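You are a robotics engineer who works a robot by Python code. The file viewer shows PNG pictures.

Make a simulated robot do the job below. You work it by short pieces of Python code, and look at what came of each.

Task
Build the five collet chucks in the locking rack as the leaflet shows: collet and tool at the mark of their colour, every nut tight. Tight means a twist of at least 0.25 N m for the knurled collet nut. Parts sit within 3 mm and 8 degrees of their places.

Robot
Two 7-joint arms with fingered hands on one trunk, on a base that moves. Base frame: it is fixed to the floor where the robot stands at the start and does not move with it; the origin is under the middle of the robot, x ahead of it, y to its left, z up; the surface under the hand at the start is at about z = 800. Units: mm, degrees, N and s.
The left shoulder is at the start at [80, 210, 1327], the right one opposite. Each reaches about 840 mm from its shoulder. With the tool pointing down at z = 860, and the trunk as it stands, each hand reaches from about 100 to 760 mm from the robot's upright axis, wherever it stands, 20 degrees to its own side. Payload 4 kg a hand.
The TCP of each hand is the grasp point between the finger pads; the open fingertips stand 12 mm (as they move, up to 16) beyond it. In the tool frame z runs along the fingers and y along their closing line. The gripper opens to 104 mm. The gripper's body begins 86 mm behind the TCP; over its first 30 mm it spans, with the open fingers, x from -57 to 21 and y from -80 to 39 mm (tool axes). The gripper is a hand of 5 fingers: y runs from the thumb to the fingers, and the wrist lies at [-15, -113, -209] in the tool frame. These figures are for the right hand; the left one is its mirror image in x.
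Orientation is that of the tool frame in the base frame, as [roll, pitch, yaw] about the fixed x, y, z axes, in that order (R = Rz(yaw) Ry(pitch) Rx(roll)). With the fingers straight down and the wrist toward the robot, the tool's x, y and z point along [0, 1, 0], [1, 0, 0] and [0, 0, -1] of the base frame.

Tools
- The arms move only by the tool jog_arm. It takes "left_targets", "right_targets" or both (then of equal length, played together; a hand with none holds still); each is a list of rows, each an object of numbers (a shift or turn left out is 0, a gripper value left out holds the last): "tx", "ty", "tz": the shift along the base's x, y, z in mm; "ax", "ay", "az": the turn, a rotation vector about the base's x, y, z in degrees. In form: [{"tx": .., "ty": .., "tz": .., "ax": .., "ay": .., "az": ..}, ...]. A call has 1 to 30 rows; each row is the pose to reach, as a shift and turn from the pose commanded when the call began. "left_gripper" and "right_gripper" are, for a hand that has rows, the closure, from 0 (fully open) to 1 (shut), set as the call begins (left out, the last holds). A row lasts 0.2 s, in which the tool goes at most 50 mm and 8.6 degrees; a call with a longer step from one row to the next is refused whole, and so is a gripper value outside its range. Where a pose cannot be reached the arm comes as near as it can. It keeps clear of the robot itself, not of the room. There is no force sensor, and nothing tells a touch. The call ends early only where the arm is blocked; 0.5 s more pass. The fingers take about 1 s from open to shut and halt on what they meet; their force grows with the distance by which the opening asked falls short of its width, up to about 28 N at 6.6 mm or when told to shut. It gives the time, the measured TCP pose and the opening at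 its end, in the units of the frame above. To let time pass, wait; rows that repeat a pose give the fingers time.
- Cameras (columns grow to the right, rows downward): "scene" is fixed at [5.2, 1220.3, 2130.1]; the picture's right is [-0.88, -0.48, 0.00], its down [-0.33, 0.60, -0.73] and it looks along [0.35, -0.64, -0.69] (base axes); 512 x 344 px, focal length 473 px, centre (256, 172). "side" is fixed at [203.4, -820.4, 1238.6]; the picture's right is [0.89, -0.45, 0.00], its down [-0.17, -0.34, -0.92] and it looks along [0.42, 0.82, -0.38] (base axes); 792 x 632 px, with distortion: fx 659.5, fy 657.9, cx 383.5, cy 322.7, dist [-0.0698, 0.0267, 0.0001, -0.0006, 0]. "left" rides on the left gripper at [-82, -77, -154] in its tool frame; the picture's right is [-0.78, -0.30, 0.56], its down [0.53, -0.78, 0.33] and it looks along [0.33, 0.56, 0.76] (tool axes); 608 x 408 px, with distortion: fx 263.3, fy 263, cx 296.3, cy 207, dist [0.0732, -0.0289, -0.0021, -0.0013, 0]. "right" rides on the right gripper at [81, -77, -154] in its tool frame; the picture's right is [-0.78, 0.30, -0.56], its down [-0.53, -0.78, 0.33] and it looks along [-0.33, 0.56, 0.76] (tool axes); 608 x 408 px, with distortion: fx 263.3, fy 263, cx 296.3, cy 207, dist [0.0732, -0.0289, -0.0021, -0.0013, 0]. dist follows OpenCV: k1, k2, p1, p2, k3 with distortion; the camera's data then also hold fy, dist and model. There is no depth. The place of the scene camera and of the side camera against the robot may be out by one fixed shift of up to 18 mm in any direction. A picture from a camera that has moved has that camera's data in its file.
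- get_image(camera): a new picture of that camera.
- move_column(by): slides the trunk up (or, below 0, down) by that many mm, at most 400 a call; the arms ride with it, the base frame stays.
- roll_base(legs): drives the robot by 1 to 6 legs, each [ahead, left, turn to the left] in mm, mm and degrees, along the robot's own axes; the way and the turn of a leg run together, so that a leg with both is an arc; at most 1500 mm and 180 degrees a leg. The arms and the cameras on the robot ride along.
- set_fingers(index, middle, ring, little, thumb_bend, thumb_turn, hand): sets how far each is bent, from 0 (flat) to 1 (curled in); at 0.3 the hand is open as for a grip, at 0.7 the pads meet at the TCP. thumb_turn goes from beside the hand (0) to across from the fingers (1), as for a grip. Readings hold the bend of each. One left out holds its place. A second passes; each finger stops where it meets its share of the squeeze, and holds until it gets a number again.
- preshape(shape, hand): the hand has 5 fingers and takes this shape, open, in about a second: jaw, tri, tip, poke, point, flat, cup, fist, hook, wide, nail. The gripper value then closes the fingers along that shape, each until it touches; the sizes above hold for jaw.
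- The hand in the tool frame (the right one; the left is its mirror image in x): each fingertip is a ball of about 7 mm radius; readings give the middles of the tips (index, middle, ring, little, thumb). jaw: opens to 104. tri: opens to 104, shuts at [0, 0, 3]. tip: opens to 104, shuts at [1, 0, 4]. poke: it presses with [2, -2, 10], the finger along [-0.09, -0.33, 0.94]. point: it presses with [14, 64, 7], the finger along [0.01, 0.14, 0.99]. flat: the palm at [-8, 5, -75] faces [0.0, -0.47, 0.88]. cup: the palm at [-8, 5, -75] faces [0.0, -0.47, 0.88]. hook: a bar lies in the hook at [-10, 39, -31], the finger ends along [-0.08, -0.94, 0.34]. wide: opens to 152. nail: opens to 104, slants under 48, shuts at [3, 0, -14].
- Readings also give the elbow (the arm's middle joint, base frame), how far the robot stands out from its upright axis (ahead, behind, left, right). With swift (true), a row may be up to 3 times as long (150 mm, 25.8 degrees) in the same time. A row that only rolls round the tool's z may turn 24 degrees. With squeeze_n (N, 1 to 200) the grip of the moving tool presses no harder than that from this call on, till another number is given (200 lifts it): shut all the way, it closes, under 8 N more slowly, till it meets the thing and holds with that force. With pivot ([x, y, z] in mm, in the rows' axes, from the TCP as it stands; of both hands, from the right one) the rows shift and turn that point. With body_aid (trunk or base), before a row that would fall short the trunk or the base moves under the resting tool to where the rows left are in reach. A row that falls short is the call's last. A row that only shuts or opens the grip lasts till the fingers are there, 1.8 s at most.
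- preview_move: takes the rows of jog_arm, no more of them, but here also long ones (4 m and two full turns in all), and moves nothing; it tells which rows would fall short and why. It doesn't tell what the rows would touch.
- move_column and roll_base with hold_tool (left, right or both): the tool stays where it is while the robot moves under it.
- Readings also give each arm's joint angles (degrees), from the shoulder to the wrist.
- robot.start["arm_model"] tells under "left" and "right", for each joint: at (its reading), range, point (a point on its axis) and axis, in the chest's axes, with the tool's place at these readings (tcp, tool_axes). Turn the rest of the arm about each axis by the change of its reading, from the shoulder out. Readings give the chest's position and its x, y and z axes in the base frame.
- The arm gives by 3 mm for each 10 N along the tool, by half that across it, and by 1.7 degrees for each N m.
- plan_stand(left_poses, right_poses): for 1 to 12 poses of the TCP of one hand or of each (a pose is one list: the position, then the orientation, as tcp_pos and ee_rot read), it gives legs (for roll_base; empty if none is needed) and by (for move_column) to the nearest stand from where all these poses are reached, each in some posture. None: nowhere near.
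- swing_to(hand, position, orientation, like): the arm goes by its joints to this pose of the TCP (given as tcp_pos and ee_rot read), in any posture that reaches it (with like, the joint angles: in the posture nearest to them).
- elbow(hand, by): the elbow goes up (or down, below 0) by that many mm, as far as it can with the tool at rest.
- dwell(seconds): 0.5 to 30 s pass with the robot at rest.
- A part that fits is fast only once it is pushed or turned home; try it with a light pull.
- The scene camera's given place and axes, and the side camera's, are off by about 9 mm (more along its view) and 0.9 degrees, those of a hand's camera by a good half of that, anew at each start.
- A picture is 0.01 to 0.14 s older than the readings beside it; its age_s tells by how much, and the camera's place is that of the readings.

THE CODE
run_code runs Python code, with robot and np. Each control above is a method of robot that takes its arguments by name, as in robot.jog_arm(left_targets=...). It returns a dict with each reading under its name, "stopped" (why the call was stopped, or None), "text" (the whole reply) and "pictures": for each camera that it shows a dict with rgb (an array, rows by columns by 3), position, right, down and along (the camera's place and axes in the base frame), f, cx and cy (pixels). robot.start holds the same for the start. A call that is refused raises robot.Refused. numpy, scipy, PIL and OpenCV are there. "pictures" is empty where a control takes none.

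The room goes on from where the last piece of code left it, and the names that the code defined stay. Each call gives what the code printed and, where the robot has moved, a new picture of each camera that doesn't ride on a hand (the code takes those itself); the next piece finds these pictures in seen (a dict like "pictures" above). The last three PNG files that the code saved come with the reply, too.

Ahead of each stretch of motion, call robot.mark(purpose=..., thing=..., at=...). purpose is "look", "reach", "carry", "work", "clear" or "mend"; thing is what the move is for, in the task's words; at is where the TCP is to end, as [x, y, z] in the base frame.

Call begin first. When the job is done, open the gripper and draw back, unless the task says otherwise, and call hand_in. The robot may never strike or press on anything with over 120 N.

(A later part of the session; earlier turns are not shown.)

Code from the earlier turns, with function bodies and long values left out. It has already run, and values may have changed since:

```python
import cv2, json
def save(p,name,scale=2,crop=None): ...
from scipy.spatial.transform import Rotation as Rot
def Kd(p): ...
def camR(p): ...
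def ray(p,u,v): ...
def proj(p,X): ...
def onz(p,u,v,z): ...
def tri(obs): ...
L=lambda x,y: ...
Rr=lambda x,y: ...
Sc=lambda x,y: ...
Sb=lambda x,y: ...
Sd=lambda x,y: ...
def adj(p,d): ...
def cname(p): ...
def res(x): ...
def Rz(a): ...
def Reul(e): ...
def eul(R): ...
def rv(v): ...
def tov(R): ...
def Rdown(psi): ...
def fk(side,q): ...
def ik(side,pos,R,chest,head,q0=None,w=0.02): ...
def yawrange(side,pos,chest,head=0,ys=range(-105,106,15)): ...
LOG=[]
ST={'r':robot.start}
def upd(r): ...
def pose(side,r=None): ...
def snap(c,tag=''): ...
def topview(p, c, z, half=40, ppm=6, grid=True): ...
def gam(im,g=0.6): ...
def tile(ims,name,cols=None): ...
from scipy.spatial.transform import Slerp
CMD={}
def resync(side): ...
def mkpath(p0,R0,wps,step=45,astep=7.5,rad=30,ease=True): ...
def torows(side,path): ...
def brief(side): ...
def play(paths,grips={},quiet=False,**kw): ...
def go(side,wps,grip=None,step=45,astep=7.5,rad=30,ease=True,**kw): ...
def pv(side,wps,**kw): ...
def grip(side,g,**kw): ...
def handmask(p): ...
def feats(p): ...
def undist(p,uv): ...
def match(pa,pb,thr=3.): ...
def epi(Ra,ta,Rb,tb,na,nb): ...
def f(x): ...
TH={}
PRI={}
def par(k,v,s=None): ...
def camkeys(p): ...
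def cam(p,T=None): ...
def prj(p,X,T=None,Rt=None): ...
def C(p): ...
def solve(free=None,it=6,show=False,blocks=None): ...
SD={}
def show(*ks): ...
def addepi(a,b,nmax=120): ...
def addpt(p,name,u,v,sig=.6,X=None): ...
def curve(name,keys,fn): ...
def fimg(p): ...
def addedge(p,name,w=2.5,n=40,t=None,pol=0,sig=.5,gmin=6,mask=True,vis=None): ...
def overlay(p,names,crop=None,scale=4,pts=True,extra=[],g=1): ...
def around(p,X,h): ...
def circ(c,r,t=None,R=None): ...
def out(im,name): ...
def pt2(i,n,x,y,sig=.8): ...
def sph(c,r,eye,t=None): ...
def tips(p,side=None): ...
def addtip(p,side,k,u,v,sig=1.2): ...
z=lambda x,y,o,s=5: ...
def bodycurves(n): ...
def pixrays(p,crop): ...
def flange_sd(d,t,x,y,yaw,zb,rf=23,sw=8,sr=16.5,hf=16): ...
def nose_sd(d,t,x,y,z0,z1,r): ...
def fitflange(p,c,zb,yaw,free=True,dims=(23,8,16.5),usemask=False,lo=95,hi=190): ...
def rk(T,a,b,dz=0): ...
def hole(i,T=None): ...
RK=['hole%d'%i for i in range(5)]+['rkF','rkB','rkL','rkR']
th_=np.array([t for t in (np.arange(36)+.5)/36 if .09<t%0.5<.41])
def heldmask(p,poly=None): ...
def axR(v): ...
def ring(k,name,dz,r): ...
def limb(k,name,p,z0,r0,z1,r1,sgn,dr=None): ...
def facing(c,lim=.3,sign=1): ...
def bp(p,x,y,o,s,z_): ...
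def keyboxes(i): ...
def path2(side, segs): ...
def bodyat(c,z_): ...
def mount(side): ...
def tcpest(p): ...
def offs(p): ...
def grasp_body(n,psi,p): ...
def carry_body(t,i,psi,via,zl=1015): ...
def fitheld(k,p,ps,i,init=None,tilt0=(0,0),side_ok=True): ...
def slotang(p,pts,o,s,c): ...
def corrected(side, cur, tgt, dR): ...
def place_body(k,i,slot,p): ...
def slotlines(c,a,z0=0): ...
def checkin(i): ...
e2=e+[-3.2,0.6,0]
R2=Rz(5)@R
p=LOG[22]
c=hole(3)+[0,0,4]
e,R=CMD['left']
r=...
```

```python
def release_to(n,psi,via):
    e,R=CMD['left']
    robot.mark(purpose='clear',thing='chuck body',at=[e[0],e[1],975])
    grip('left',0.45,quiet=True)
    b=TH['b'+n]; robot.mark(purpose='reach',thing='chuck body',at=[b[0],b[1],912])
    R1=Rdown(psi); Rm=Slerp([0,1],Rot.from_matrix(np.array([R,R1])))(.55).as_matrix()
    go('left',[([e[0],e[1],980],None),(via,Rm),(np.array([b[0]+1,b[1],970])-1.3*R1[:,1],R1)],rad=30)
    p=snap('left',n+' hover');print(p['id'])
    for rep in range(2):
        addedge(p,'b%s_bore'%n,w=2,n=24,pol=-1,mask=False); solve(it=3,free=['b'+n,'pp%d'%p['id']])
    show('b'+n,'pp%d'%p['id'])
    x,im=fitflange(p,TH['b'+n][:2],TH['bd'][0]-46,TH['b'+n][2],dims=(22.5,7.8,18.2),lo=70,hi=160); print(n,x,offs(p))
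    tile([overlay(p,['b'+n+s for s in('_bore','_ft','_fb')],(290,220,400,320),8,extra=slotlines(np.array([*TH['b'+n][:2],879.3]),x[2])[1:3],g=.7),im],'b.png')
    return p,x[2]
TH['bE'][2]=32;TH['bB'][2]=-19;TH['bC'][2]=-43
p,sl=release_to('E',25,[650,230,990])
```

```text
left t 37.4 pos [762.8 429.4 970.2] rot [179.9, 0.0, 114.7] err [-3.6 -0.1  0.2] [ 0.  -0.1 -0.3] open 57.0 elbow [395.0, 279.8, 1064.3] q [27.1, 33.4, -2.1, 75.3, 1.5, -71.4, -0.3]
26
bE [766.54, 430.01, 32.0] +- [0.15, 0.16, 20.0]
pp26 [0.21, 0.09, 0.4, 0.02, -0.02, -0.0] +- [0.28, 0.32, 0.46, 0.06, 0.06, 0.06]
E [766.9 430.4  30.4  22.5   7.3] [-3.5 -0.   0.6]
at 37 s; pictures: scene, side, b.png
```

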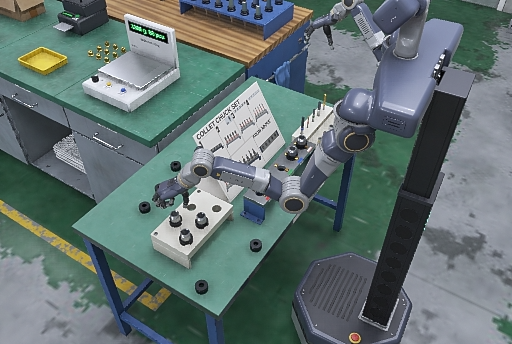

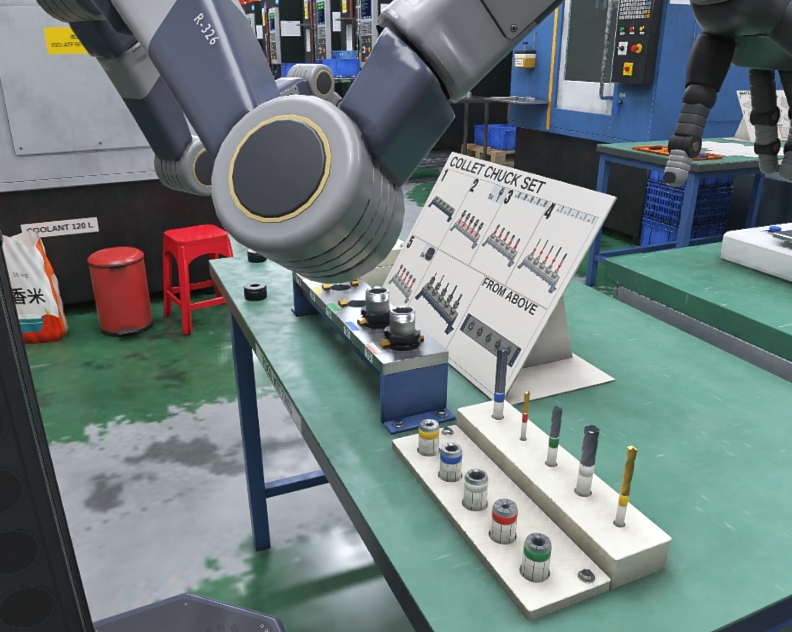

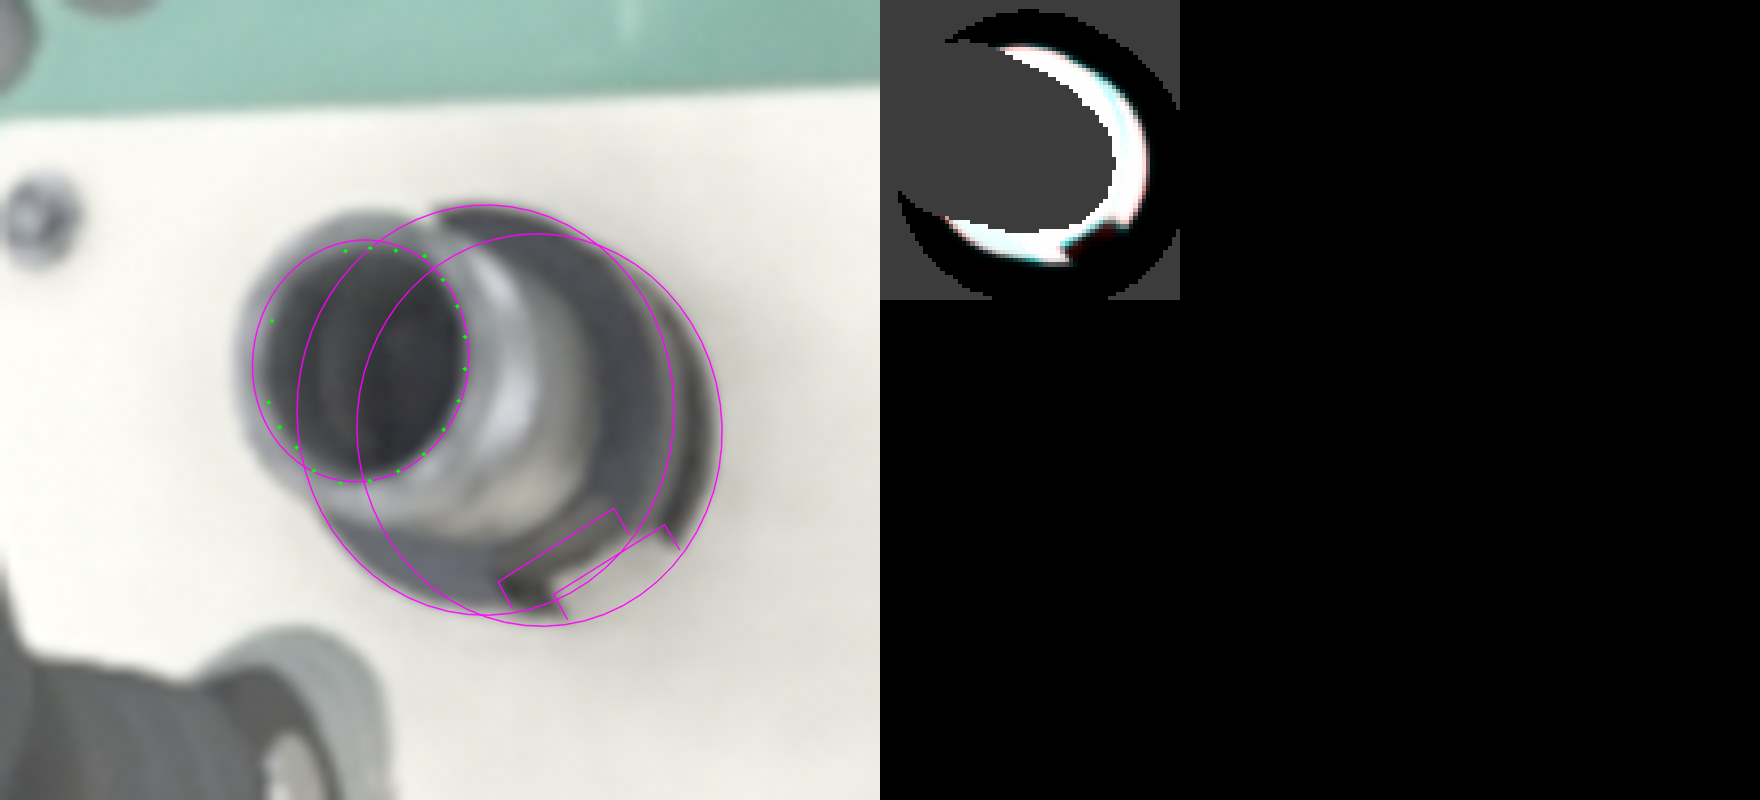

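```python
def grasp_body(n,psi,p,sq=14):
    R=Rdown(psi); t=np.array([*TH['b'+n][:2],912.3])-0.8*R[:,1]-offs(p)
    go('left',[(t+[0,0,35],R),(t,R)],step=30)
    r=grip('left',1.0,squeeze_n=sq);print(r['left_fingertips'])
    return t
def carry_body(t,i,psi,via,zl=1015):
    R=Rdown(psi); h=hole(i); e=np.array([h[0],h[1],943])-0.8*R[:,1]+[2,-.5,0]
    robot.mark(purpose='carry',thing='chuck body',at=[h[0],h[1],919])
    R0=CMD['left'][1]; Rm=Slerp([0,1],Rot.from_matrix(np.array([R0,R])))(.5).as_matrix()
    pa=mkpath(*CMD['left'],[([t[0],t[1],zl],None),(via,Rm),([e[0],e[1],1012],R),([e[0],e[1],995],R)],rad=18)
    pa+=mkpath(*pa[-1],[(e,R)],step=20,ease=False)
    r=play({'left':pa});print(r['left_fingertips'])
    return snap('left','hover%d'%i),snap('side','hover%d'%i)
def fitheld2(k,p,ps,i):
    tc,Rc=tcpest(p); TH.pop(k,None); par(k,[*(tc+.8*Rc[:,1]+[0,0,12.3]),0,0],[3,3,.7,1.5,1.5]); rb=par(k+'rb',[11.7],[.4])
    curve(k+'_bore',[k,rb],lambda T,t:circ(T[k][:3],T[rb][0],t,axR(T[k])))
    ring(k,k+'_ft',-30,22.4);ring(k,k+'_fb',-46,22.4)
    e=cam(p)[1]-tc; a0=np.arctan2(e[1],e[0])/2/np.pi
    for rep in range(3):
        w=3.5 if rep==0 else 2
        addedge(p,k+'_bore',w=w,pol=-1,mask=False,n=30,sig=1)
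        addedge(p,k+'_fb',w=w,t=a0+np.linspace(.06,.22,10),mask=False)
        addedge(p,k+'_ft',w=w,t=a0+np.linspace(.27,.31,4),mask=False)
        solve(free=[k,rb])
    v=TH[k]; c=v[:3]+axR(v)@[0,0,-46]; print('held',v,'flange bottom',c,'hole',hole(i),'tcp',tc,'offs',offs(p))
    N=[k+s for s in('_bore','_ft','_fb')]; a=prj(ps,c)[0]
    tile([overlay(p,N,(270,215,390,325),8,g=.6,extra=slotlines(c,-3.75)[1:3]+keyboxes(i)[:1]),overlay(ps,N,(a[0]-35,a[1]-55,a[0]+35,a[1]+55),8,g=.7)],'a.png')
    return c
t=grasp_body('E',25,p)
if 17<ST['r']['left_opening']<30:
    p,ps=carry_body(t,2,25-30.4-3.75,[655,200,1015]);print(p['id'],ps['id'])
    c=fitheld2('hE',p,ps,2)
```

```text
left t 38.4 pos [766.5 429.9 911.7] rot [179.9, 0.0, 114.7] err [-2.8  0.2 -0. ] [ 0.  -0.1 -0.3] open 57.0 elbow [387.4, 269.8, 1056.9] q [26.8, 30.7, -2.0, 67.6, 1.3, -61.1, -0.4]
left t 40.4 pos [766.5 429.9 911.8] rot [179.9, 0.0, 114.7] err [-2.8  0.2  0.1] [ 0.  -0.1 -0.3] open 25.4 elbow [387.4, 269.8, 1056.9] q [26.8, 30.7, -2.0, 67.7, 1.3, -61.1, -0.4]
[[-8.9, 17.3, 4.7], [8.6, 18.2, 4.1], [26.1, -6.9, -57.9], [36.4, -7.7, -64.8], [0.1, -21.3, 3.2]]
left t 44.3 pos [569.6  15.1 943.1] rot [-180.0, 0.3, 80.8] err [-1.1  0.6  0.1] [-0.3  0.  -0. ] open 21.7 elbow [249.8, 223.3, 1027.6] q [-11.0, -0.8, -29.0, 111.6, -18.5, -78.3, 29.1]
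[[-8.9, 17.3, 4.7], [8.6, 18.2, 4.1], [25.1, -4.5, -65.7], [37.8, -5.0, -70.7], [1.2, -21.2, 2.5]]
27 28
held [567.9  12.1 955.    0.7   0.5] flange bottom [567.5  12.7 909. ] hole [569.5  14.9 884.9] tcp [569.5  13.9 942.8] offs [-1.2 -0.6 -0.2]
at 44 s; pictures: scene, side, a.png
```

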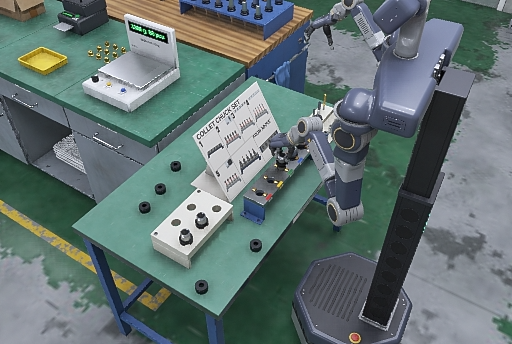

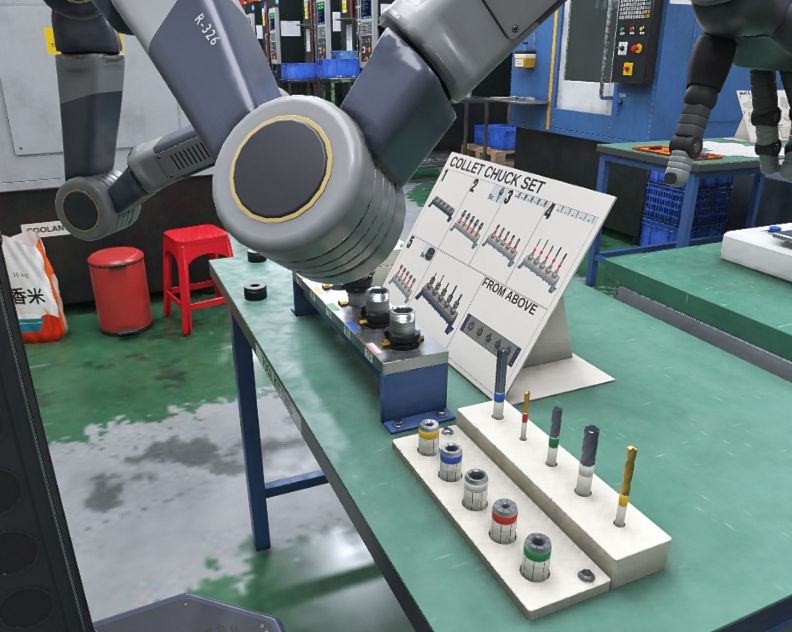

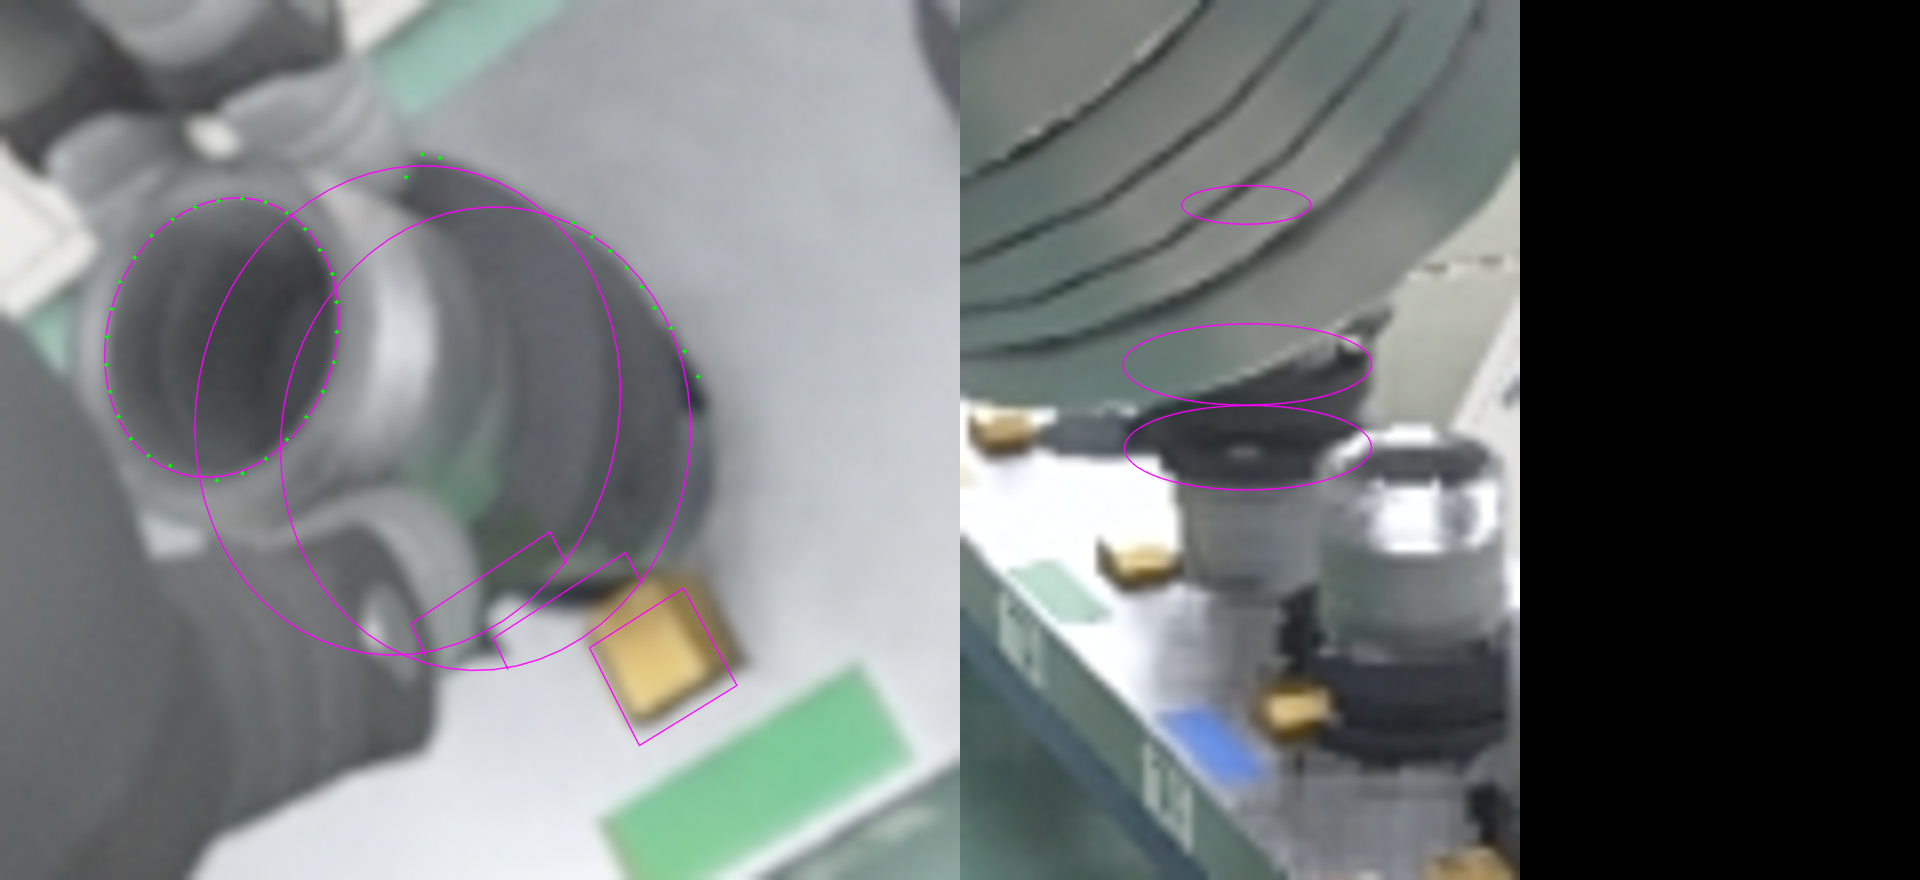

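```python
par('mk',[-43.5,-33.5,15],[2,2,2])
def markfn(i):
    def fn(T,t):
        a0,a1,h=T['mk']; t=np.asarray(t); b=(2-i)*T['rk'][4]
        # three sides: right end, back side, left end
        A=np.where(t<.2,a0+1.5+(a1-a0-3)*t/.2,np.where(t<.8,a1,a1-1.5-(a1-a0-3)*(t-.8)/.2)); B=np.where(t<.2,-h,np.where(t<.8,(-h+2)+(2*h-4)*(t-.2)/.6,h))
        return rk(T,A,b+B)
    return fn
for i in range(4): curve('mark%d'%i,['rk','mk'],markfn(i))
MK=['mark%d'%i for i in range(4)]
def busymask(p,rad=46):
    m=handmask(p); a=prj(p,pose(p['cam'],p['rd'])[0]-[0,0,12])[0]; cv2.circle(m,(int(a[0]),int(a[1])),rad,0,-1); return m
def regrack(p,holes_=(),bodies=(),w=3.5,mask=None,solveit=True):
    m=busymask(p) if mask is None else mask
    for rep in range(3):
        ww=w if rep==0 else 2
        n=[addedge(p,c,w=ww,n=20,mask=m,gmin=12) for c in MK]+[addedge(p,c,w=ww,n=40 if c in('rkF','rkB') else 10,mask=m,gmin=10) for c in('rkF','rkL','rkR')]
        n+=[addedge(p,'hole%d'%i,t=th_,w=ww,pol=-1,mask=m) for i in holes_]
        solve(free=['pp%d'%p['id']],it=3)
    if solveit: print('reg',p['id'],n,np.round(TH['pp%d'%p['id']],2).tolist(),np.round(SD['pp%d'%p['id']],2).tolist())
for i in (0,9,16):
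    for c in MK: addedge(LOG[i],c,w=3,n=20,mask=busymask(LOG[i]),gmin=12)
solve(free=['mk']);show('mk')
for i in (0,9,16):
    for c in MK: addedge(LOG[i],c,w=2,n=20,mask=busymask(LOG[i]),gmin=12)
solve(free=['mk']);show('mk')
for i in range(len(LOG)):
    if 'pp%d'%i in PRI: PRI['pp%d'%i][1][:3]=.8
def camkeys(p):
    if p['cam'] in('left','right'): return ['he_'+p['cam'],par('pp%d'%p['id'],np.zeros(6),[.8,.8,.8,.06,.06,.06])]
    return ['he_'+p['cam']]
regrack(p,holes_=(0,1))
out(overlay(p,RK+MK,None,2.3),'b.png')
c=fitheld2('hE',p,ps,2)
```

```text
mk [-43.5, -32.88, 15.85] +- [2.0, 0.07, 0.1]
mk [-43.5, -32.87, 15.87] +- [2.0, 0.07, 0.1]
reg 27 [17, 7, 14, 20, 27, 4, 5, 24, 0] [-0.36, 0.49, 0.88, 0.24, -0.03, -0.01] [0.2, 0.19, 0.16, 0.04, 0.05, 0.02]
held [567.9  13.5 955.6   0.9  -0. ] flange bottom [568.   14.2 909.6] hole [569.5  14.9 884.9] tcp [569.4  14.5 943.4] offs [-1.3  0.   0.4]
at 44 s; pictures: b.png, a.png
```

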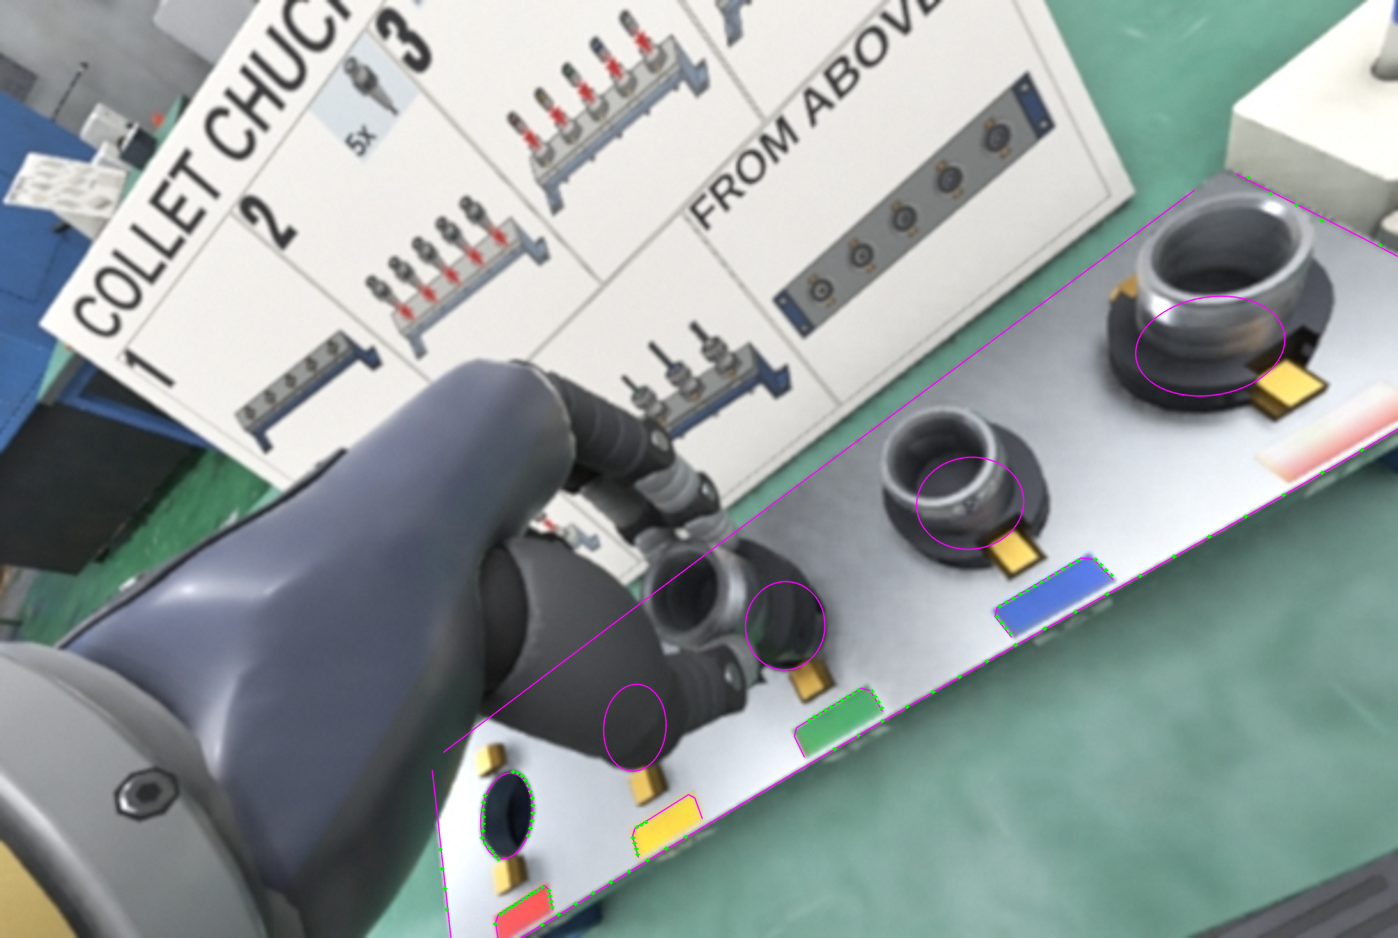

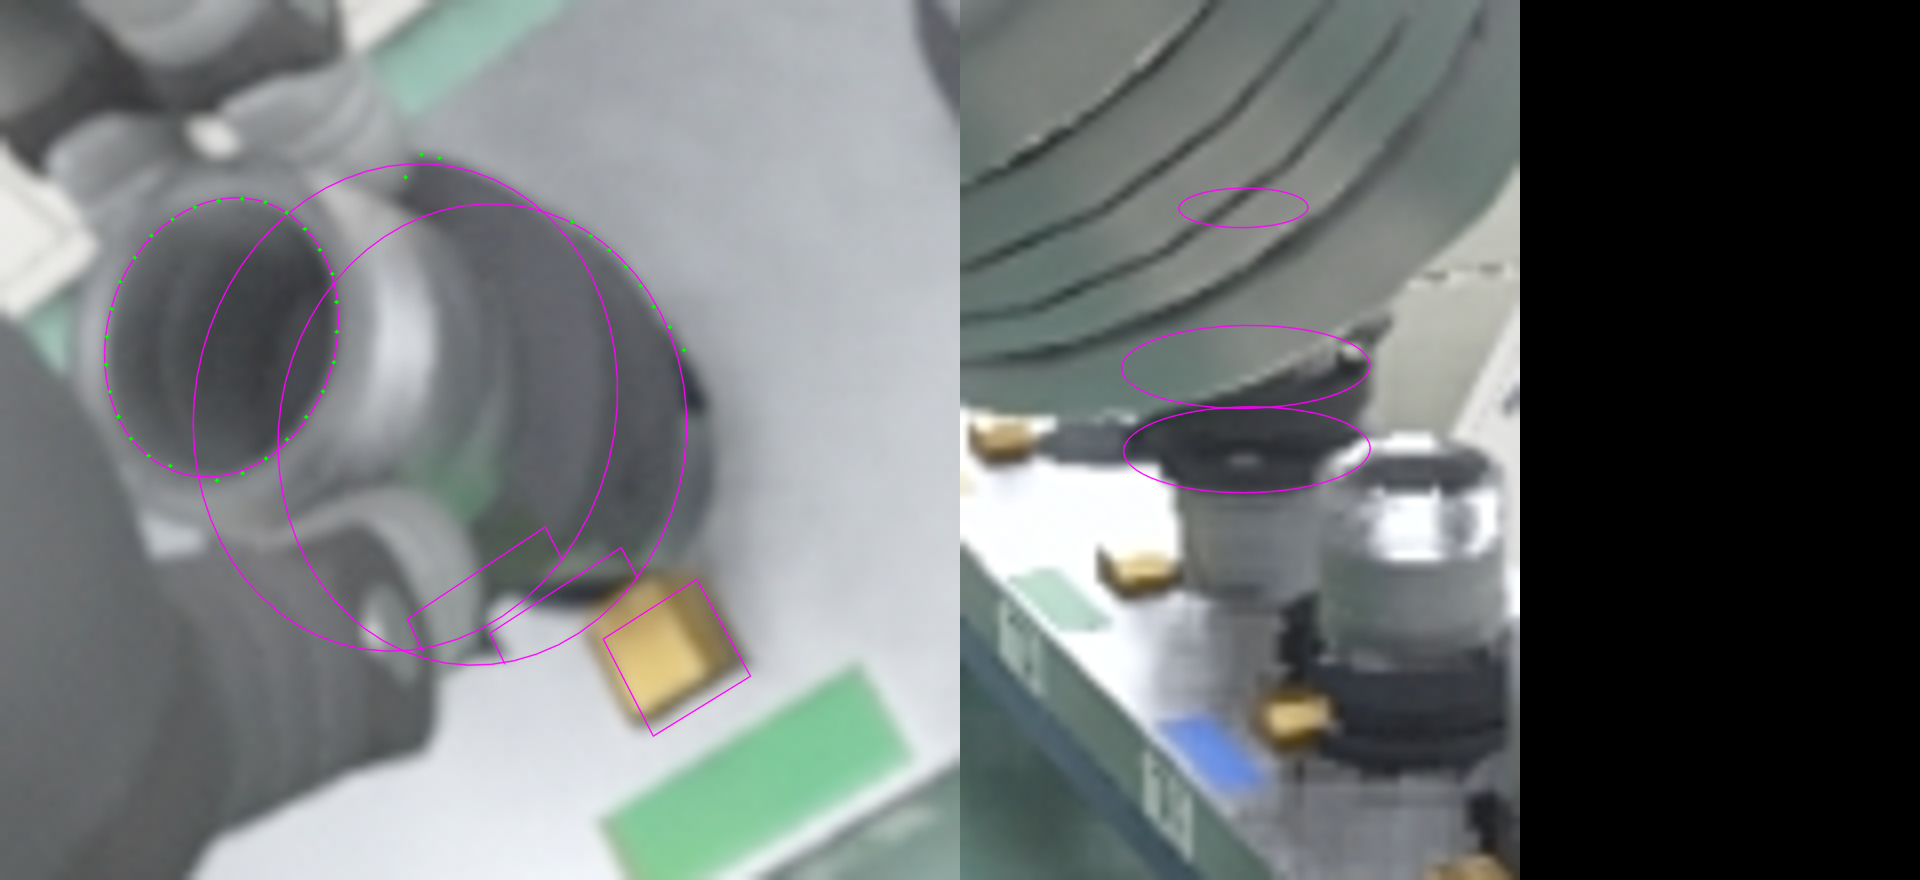

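```python
def seat_body(i,d,dyaw=0,dz=-26):
    e,R=CMD['left']; R=Rz(dyaw)@R; e=e+[d[0],d[1],0]
    r=play({'left':[(e+[0,0,dz*f],R) for f in (.3,.55,.75,.9,1)]});print(r['left_fingertips']); checkin(i)
seat_body(2,[1.2,.5])
```

```text
left t 45.5 pos [570.4  13.9 919.4] rot [179.9, 0.2, 80.6] err [-1.5 -1.1  2.4] [-0.2 -0.1 -0.2] open 21.5 elbow [235.8, 224.2, 1027.8] q [-10.6, -3.0, -28.4, 108.3, -19.2, -72.8, 29.5]
[[-8.9, 17.3, 4.7], [8.6, 18.3, 3.1], [25.1, -4.5, -65.7], [37.8, -5.0, -70.7], [1.2, -21.2, 2.5]]
29 30
at 46 s; pictures: scene, side, a.png
```

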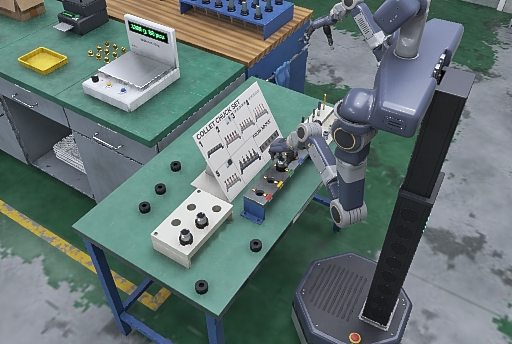

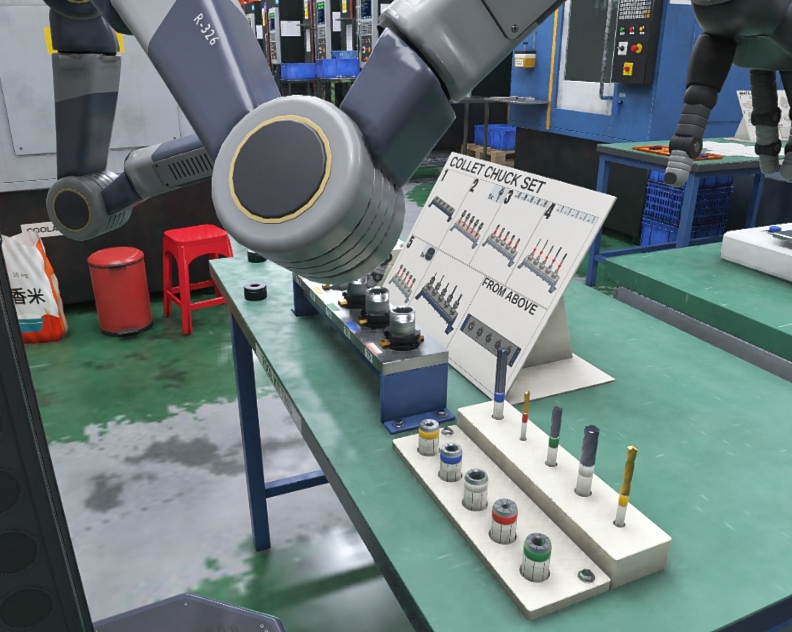

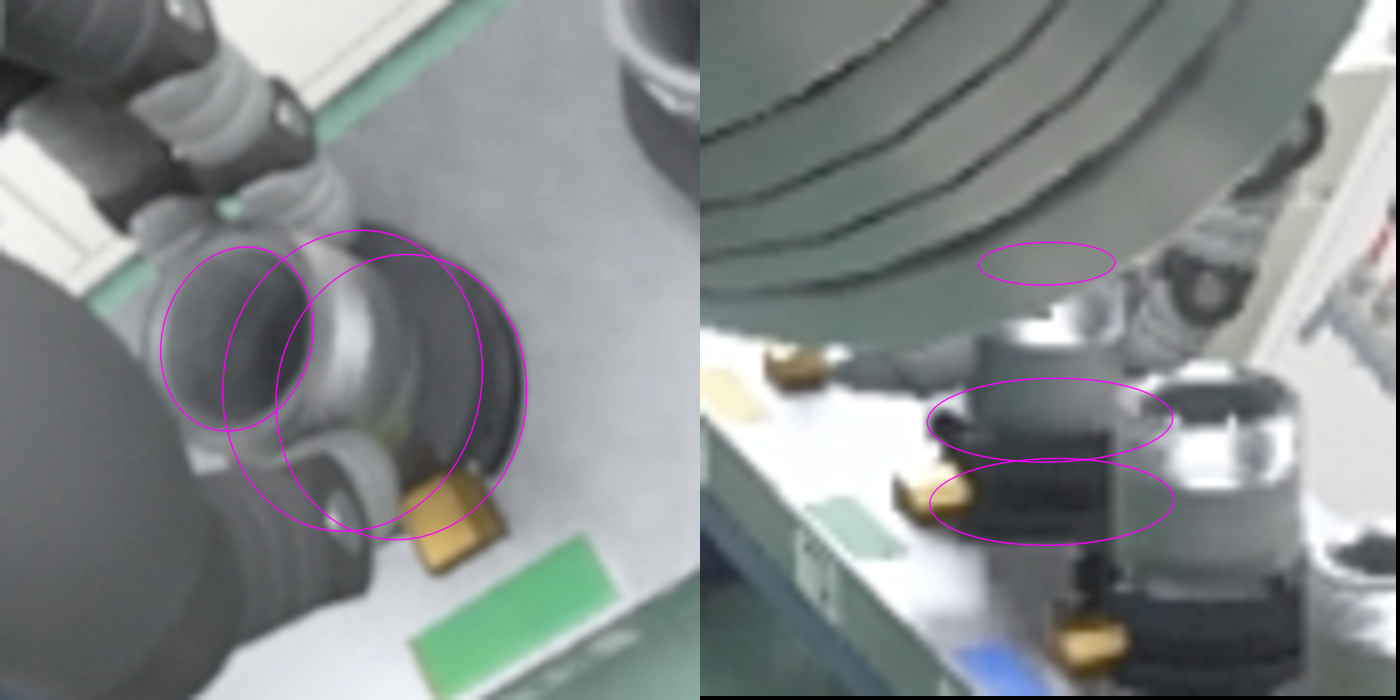

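```python
p,sl=release_to('B',-15,[625,220,985])
```

```text
left t 49.8 pos [681.  393.1 971.1] rot [179.8, 0.1, 75.2] err [-2.6  0.4  1.1] [-0.1 -0.2  0.2] open 57.0 elbow [361.8, 271.4, 1047.9] q [33.1, 25.6, 4.7, 87.0, 26.8, -88.2, -47.6]
31
bB [683.8, 392.41, -25.0] +- [0.17, 0.18, 20.0]
pp31 [0.19, -0.15, 0.38, -0.0, -0.01, -0.0] +- [0.4, 0.35, 0.72, 0.06, 0.06, 0.06]
B [684.  392.5 -19.9  22.6   7.1] [-2.5  0.5  0.9]
at 50 s; pictures: scene, side, b.png
```

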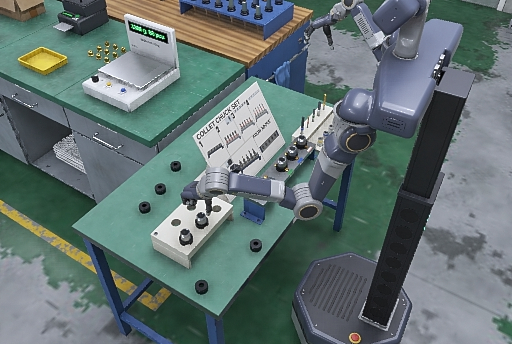

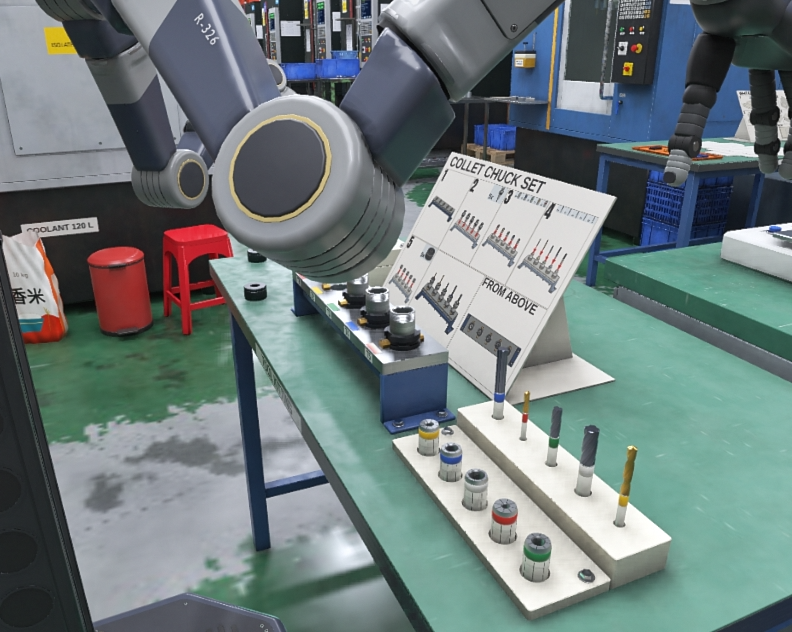

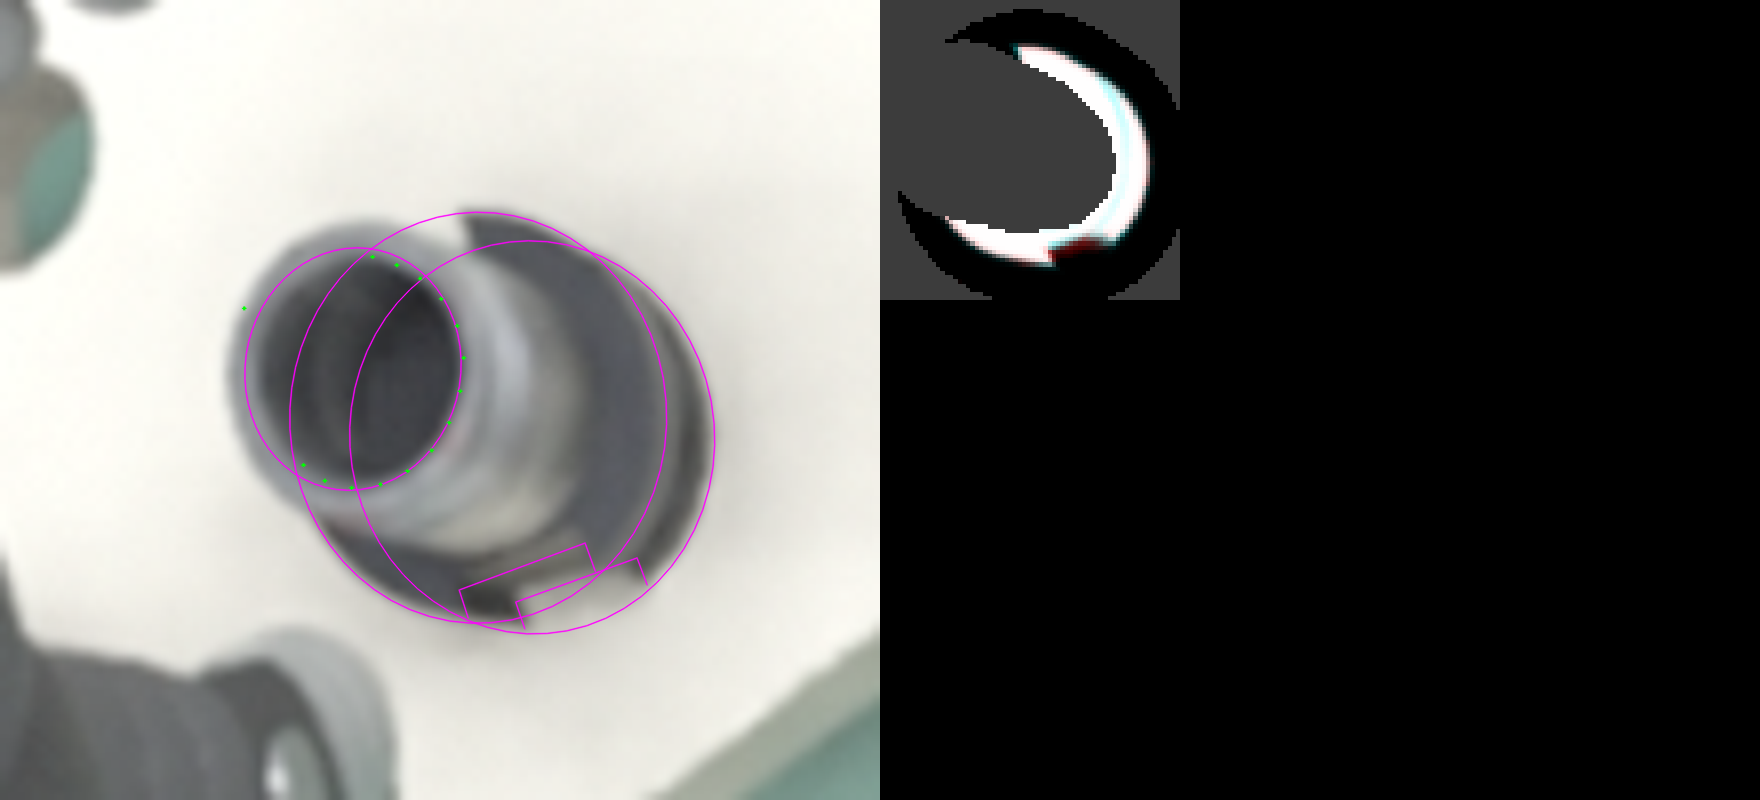

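```python
t=grasp_body('B',-15,p)
if 17<ST['r']['left_opening']<30:
    p,ps=carry_body(t,1,-15+19.9-3.75,[625,230,1015]);print(p['id'],ps['id'])
    regrack(p,holes_=())
    c=fitheld2('hB',p,ps,1)
```

```text
left t 50.8 pos [683.1 392.  912.3] rot [-180.0, 0.2, 74.9] err [-2.4 -0.1  0.9] [-0.2  0.1 -0.1] open 57.0 elbow [347.9, 259.6, 1038.2] q [32.7, 22.0, 4.8, 79.7, 27.5, -78.7, -52.7]
left t 52.9 pos [683.3 391.7 912.2] rot [-180.0, 0.1, 74.9] err [-2.2 -0.4  0.8] [-0.1  0.  -0.1] open 25.9 elbow [347.9, 259.6, 1038.2] q [32.7, 22.0, 4.8, 79.7, 27.5, -78.6, -52.6]
[[-8.7, 17.6, 4.5], [9.2, 18.6, 3.2], [24.4, -7.3, -59.2], [36.4, -8.5, -65.0], [-0.7, -20.8, 2.9]]
left t 56.3 pos [574.1  93.4 944.3] rot [-179.6, 0.1, 91.2] err [-1.7  1.1  1.3] [-0.1  0.4  0. ] open 23.9 elbow [206.5, 221.6, 1031.5] q [-4.7, -7.6, -21.3, 117.3, -18.3, -76.5, 24.9]
[[-8.7, 17.6, 4.5], [9.1, 18.7, 4.6], [24.6, -5.6, -65.0], [37.1, -5.2, -70.8], [0.1, -21.0, 3.1]]
32 33
reg 32 [0, 13, 20, 9, 19, 0, 0] [-0.56, 0.29, -0.18, 0.02, 0.01, -0.03] [0.22, 0.24, 0.33, 0.06, 0.06, 0.04]
held [574.1  94.6 956.6  -0.6  -0.1] flange bottom [574.2  94.1 910.6] hole [574.6  92.8 884.9] tcp [574.3  93.9 944.1] offs [-1.5  1.6  1.1]
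at 56 s; pictures: scene, side, a.png
```

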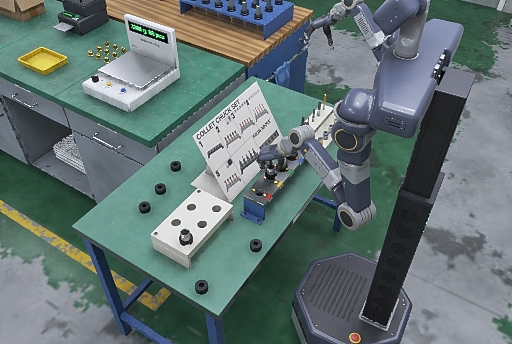

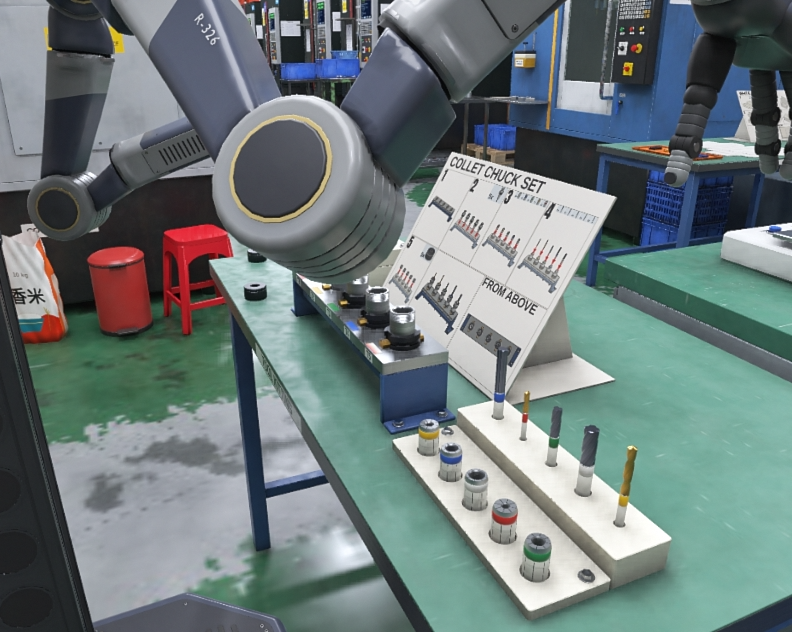

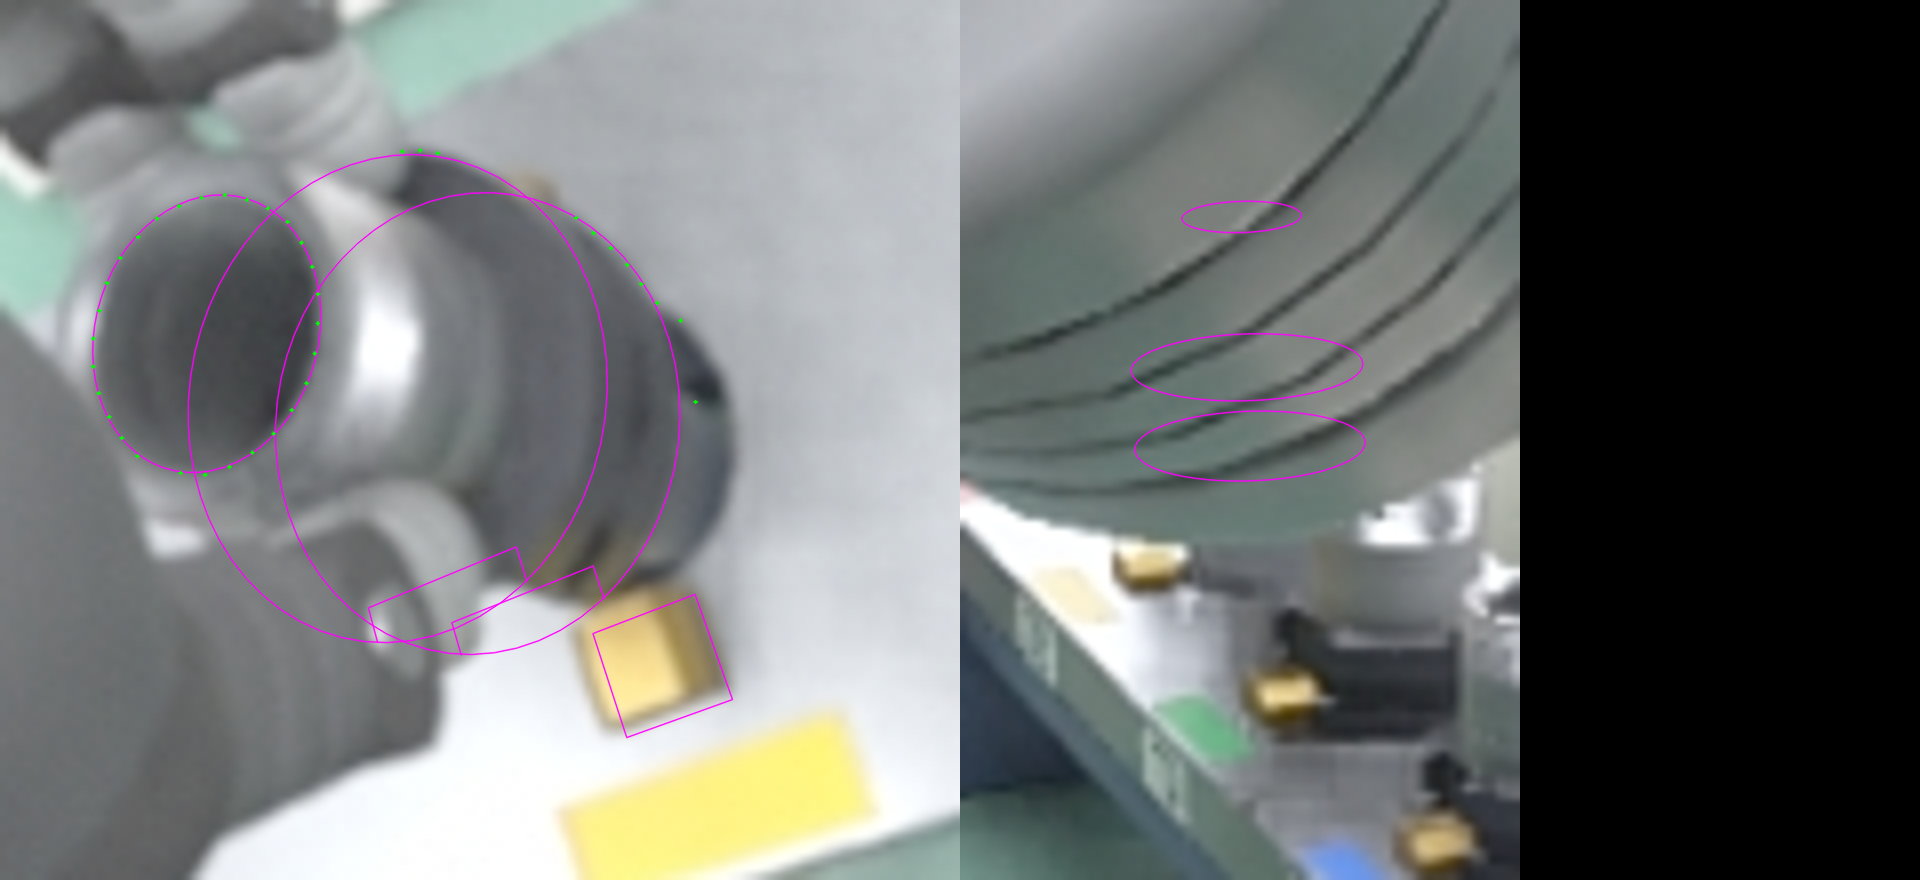

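```python
seat_body(1,[0.3,-1.3],dz=-27)
```

```text
left t 57.5 pos [575.2  91.4 917.8] rot [179.9, -0.1, 91.0] err [-0.9  0.4  1.8] [ 0.1 -0.1 -0.2] open 23.9 elbow [198.2, 223.2, 1032.5] q [-4.8, -9.9, -21.0, 113.5, -19.8, -70.6, 26.4]
[[-8.7, 17.6, 4.5], [9.1, 18.7, 4.6], [24.6, -5.6, -65.0], [37.1, -5.2, -70.8], [0.1, -21.0, 3.1]]
34 35
at 57 s; pictures: scene, side, a.png
```

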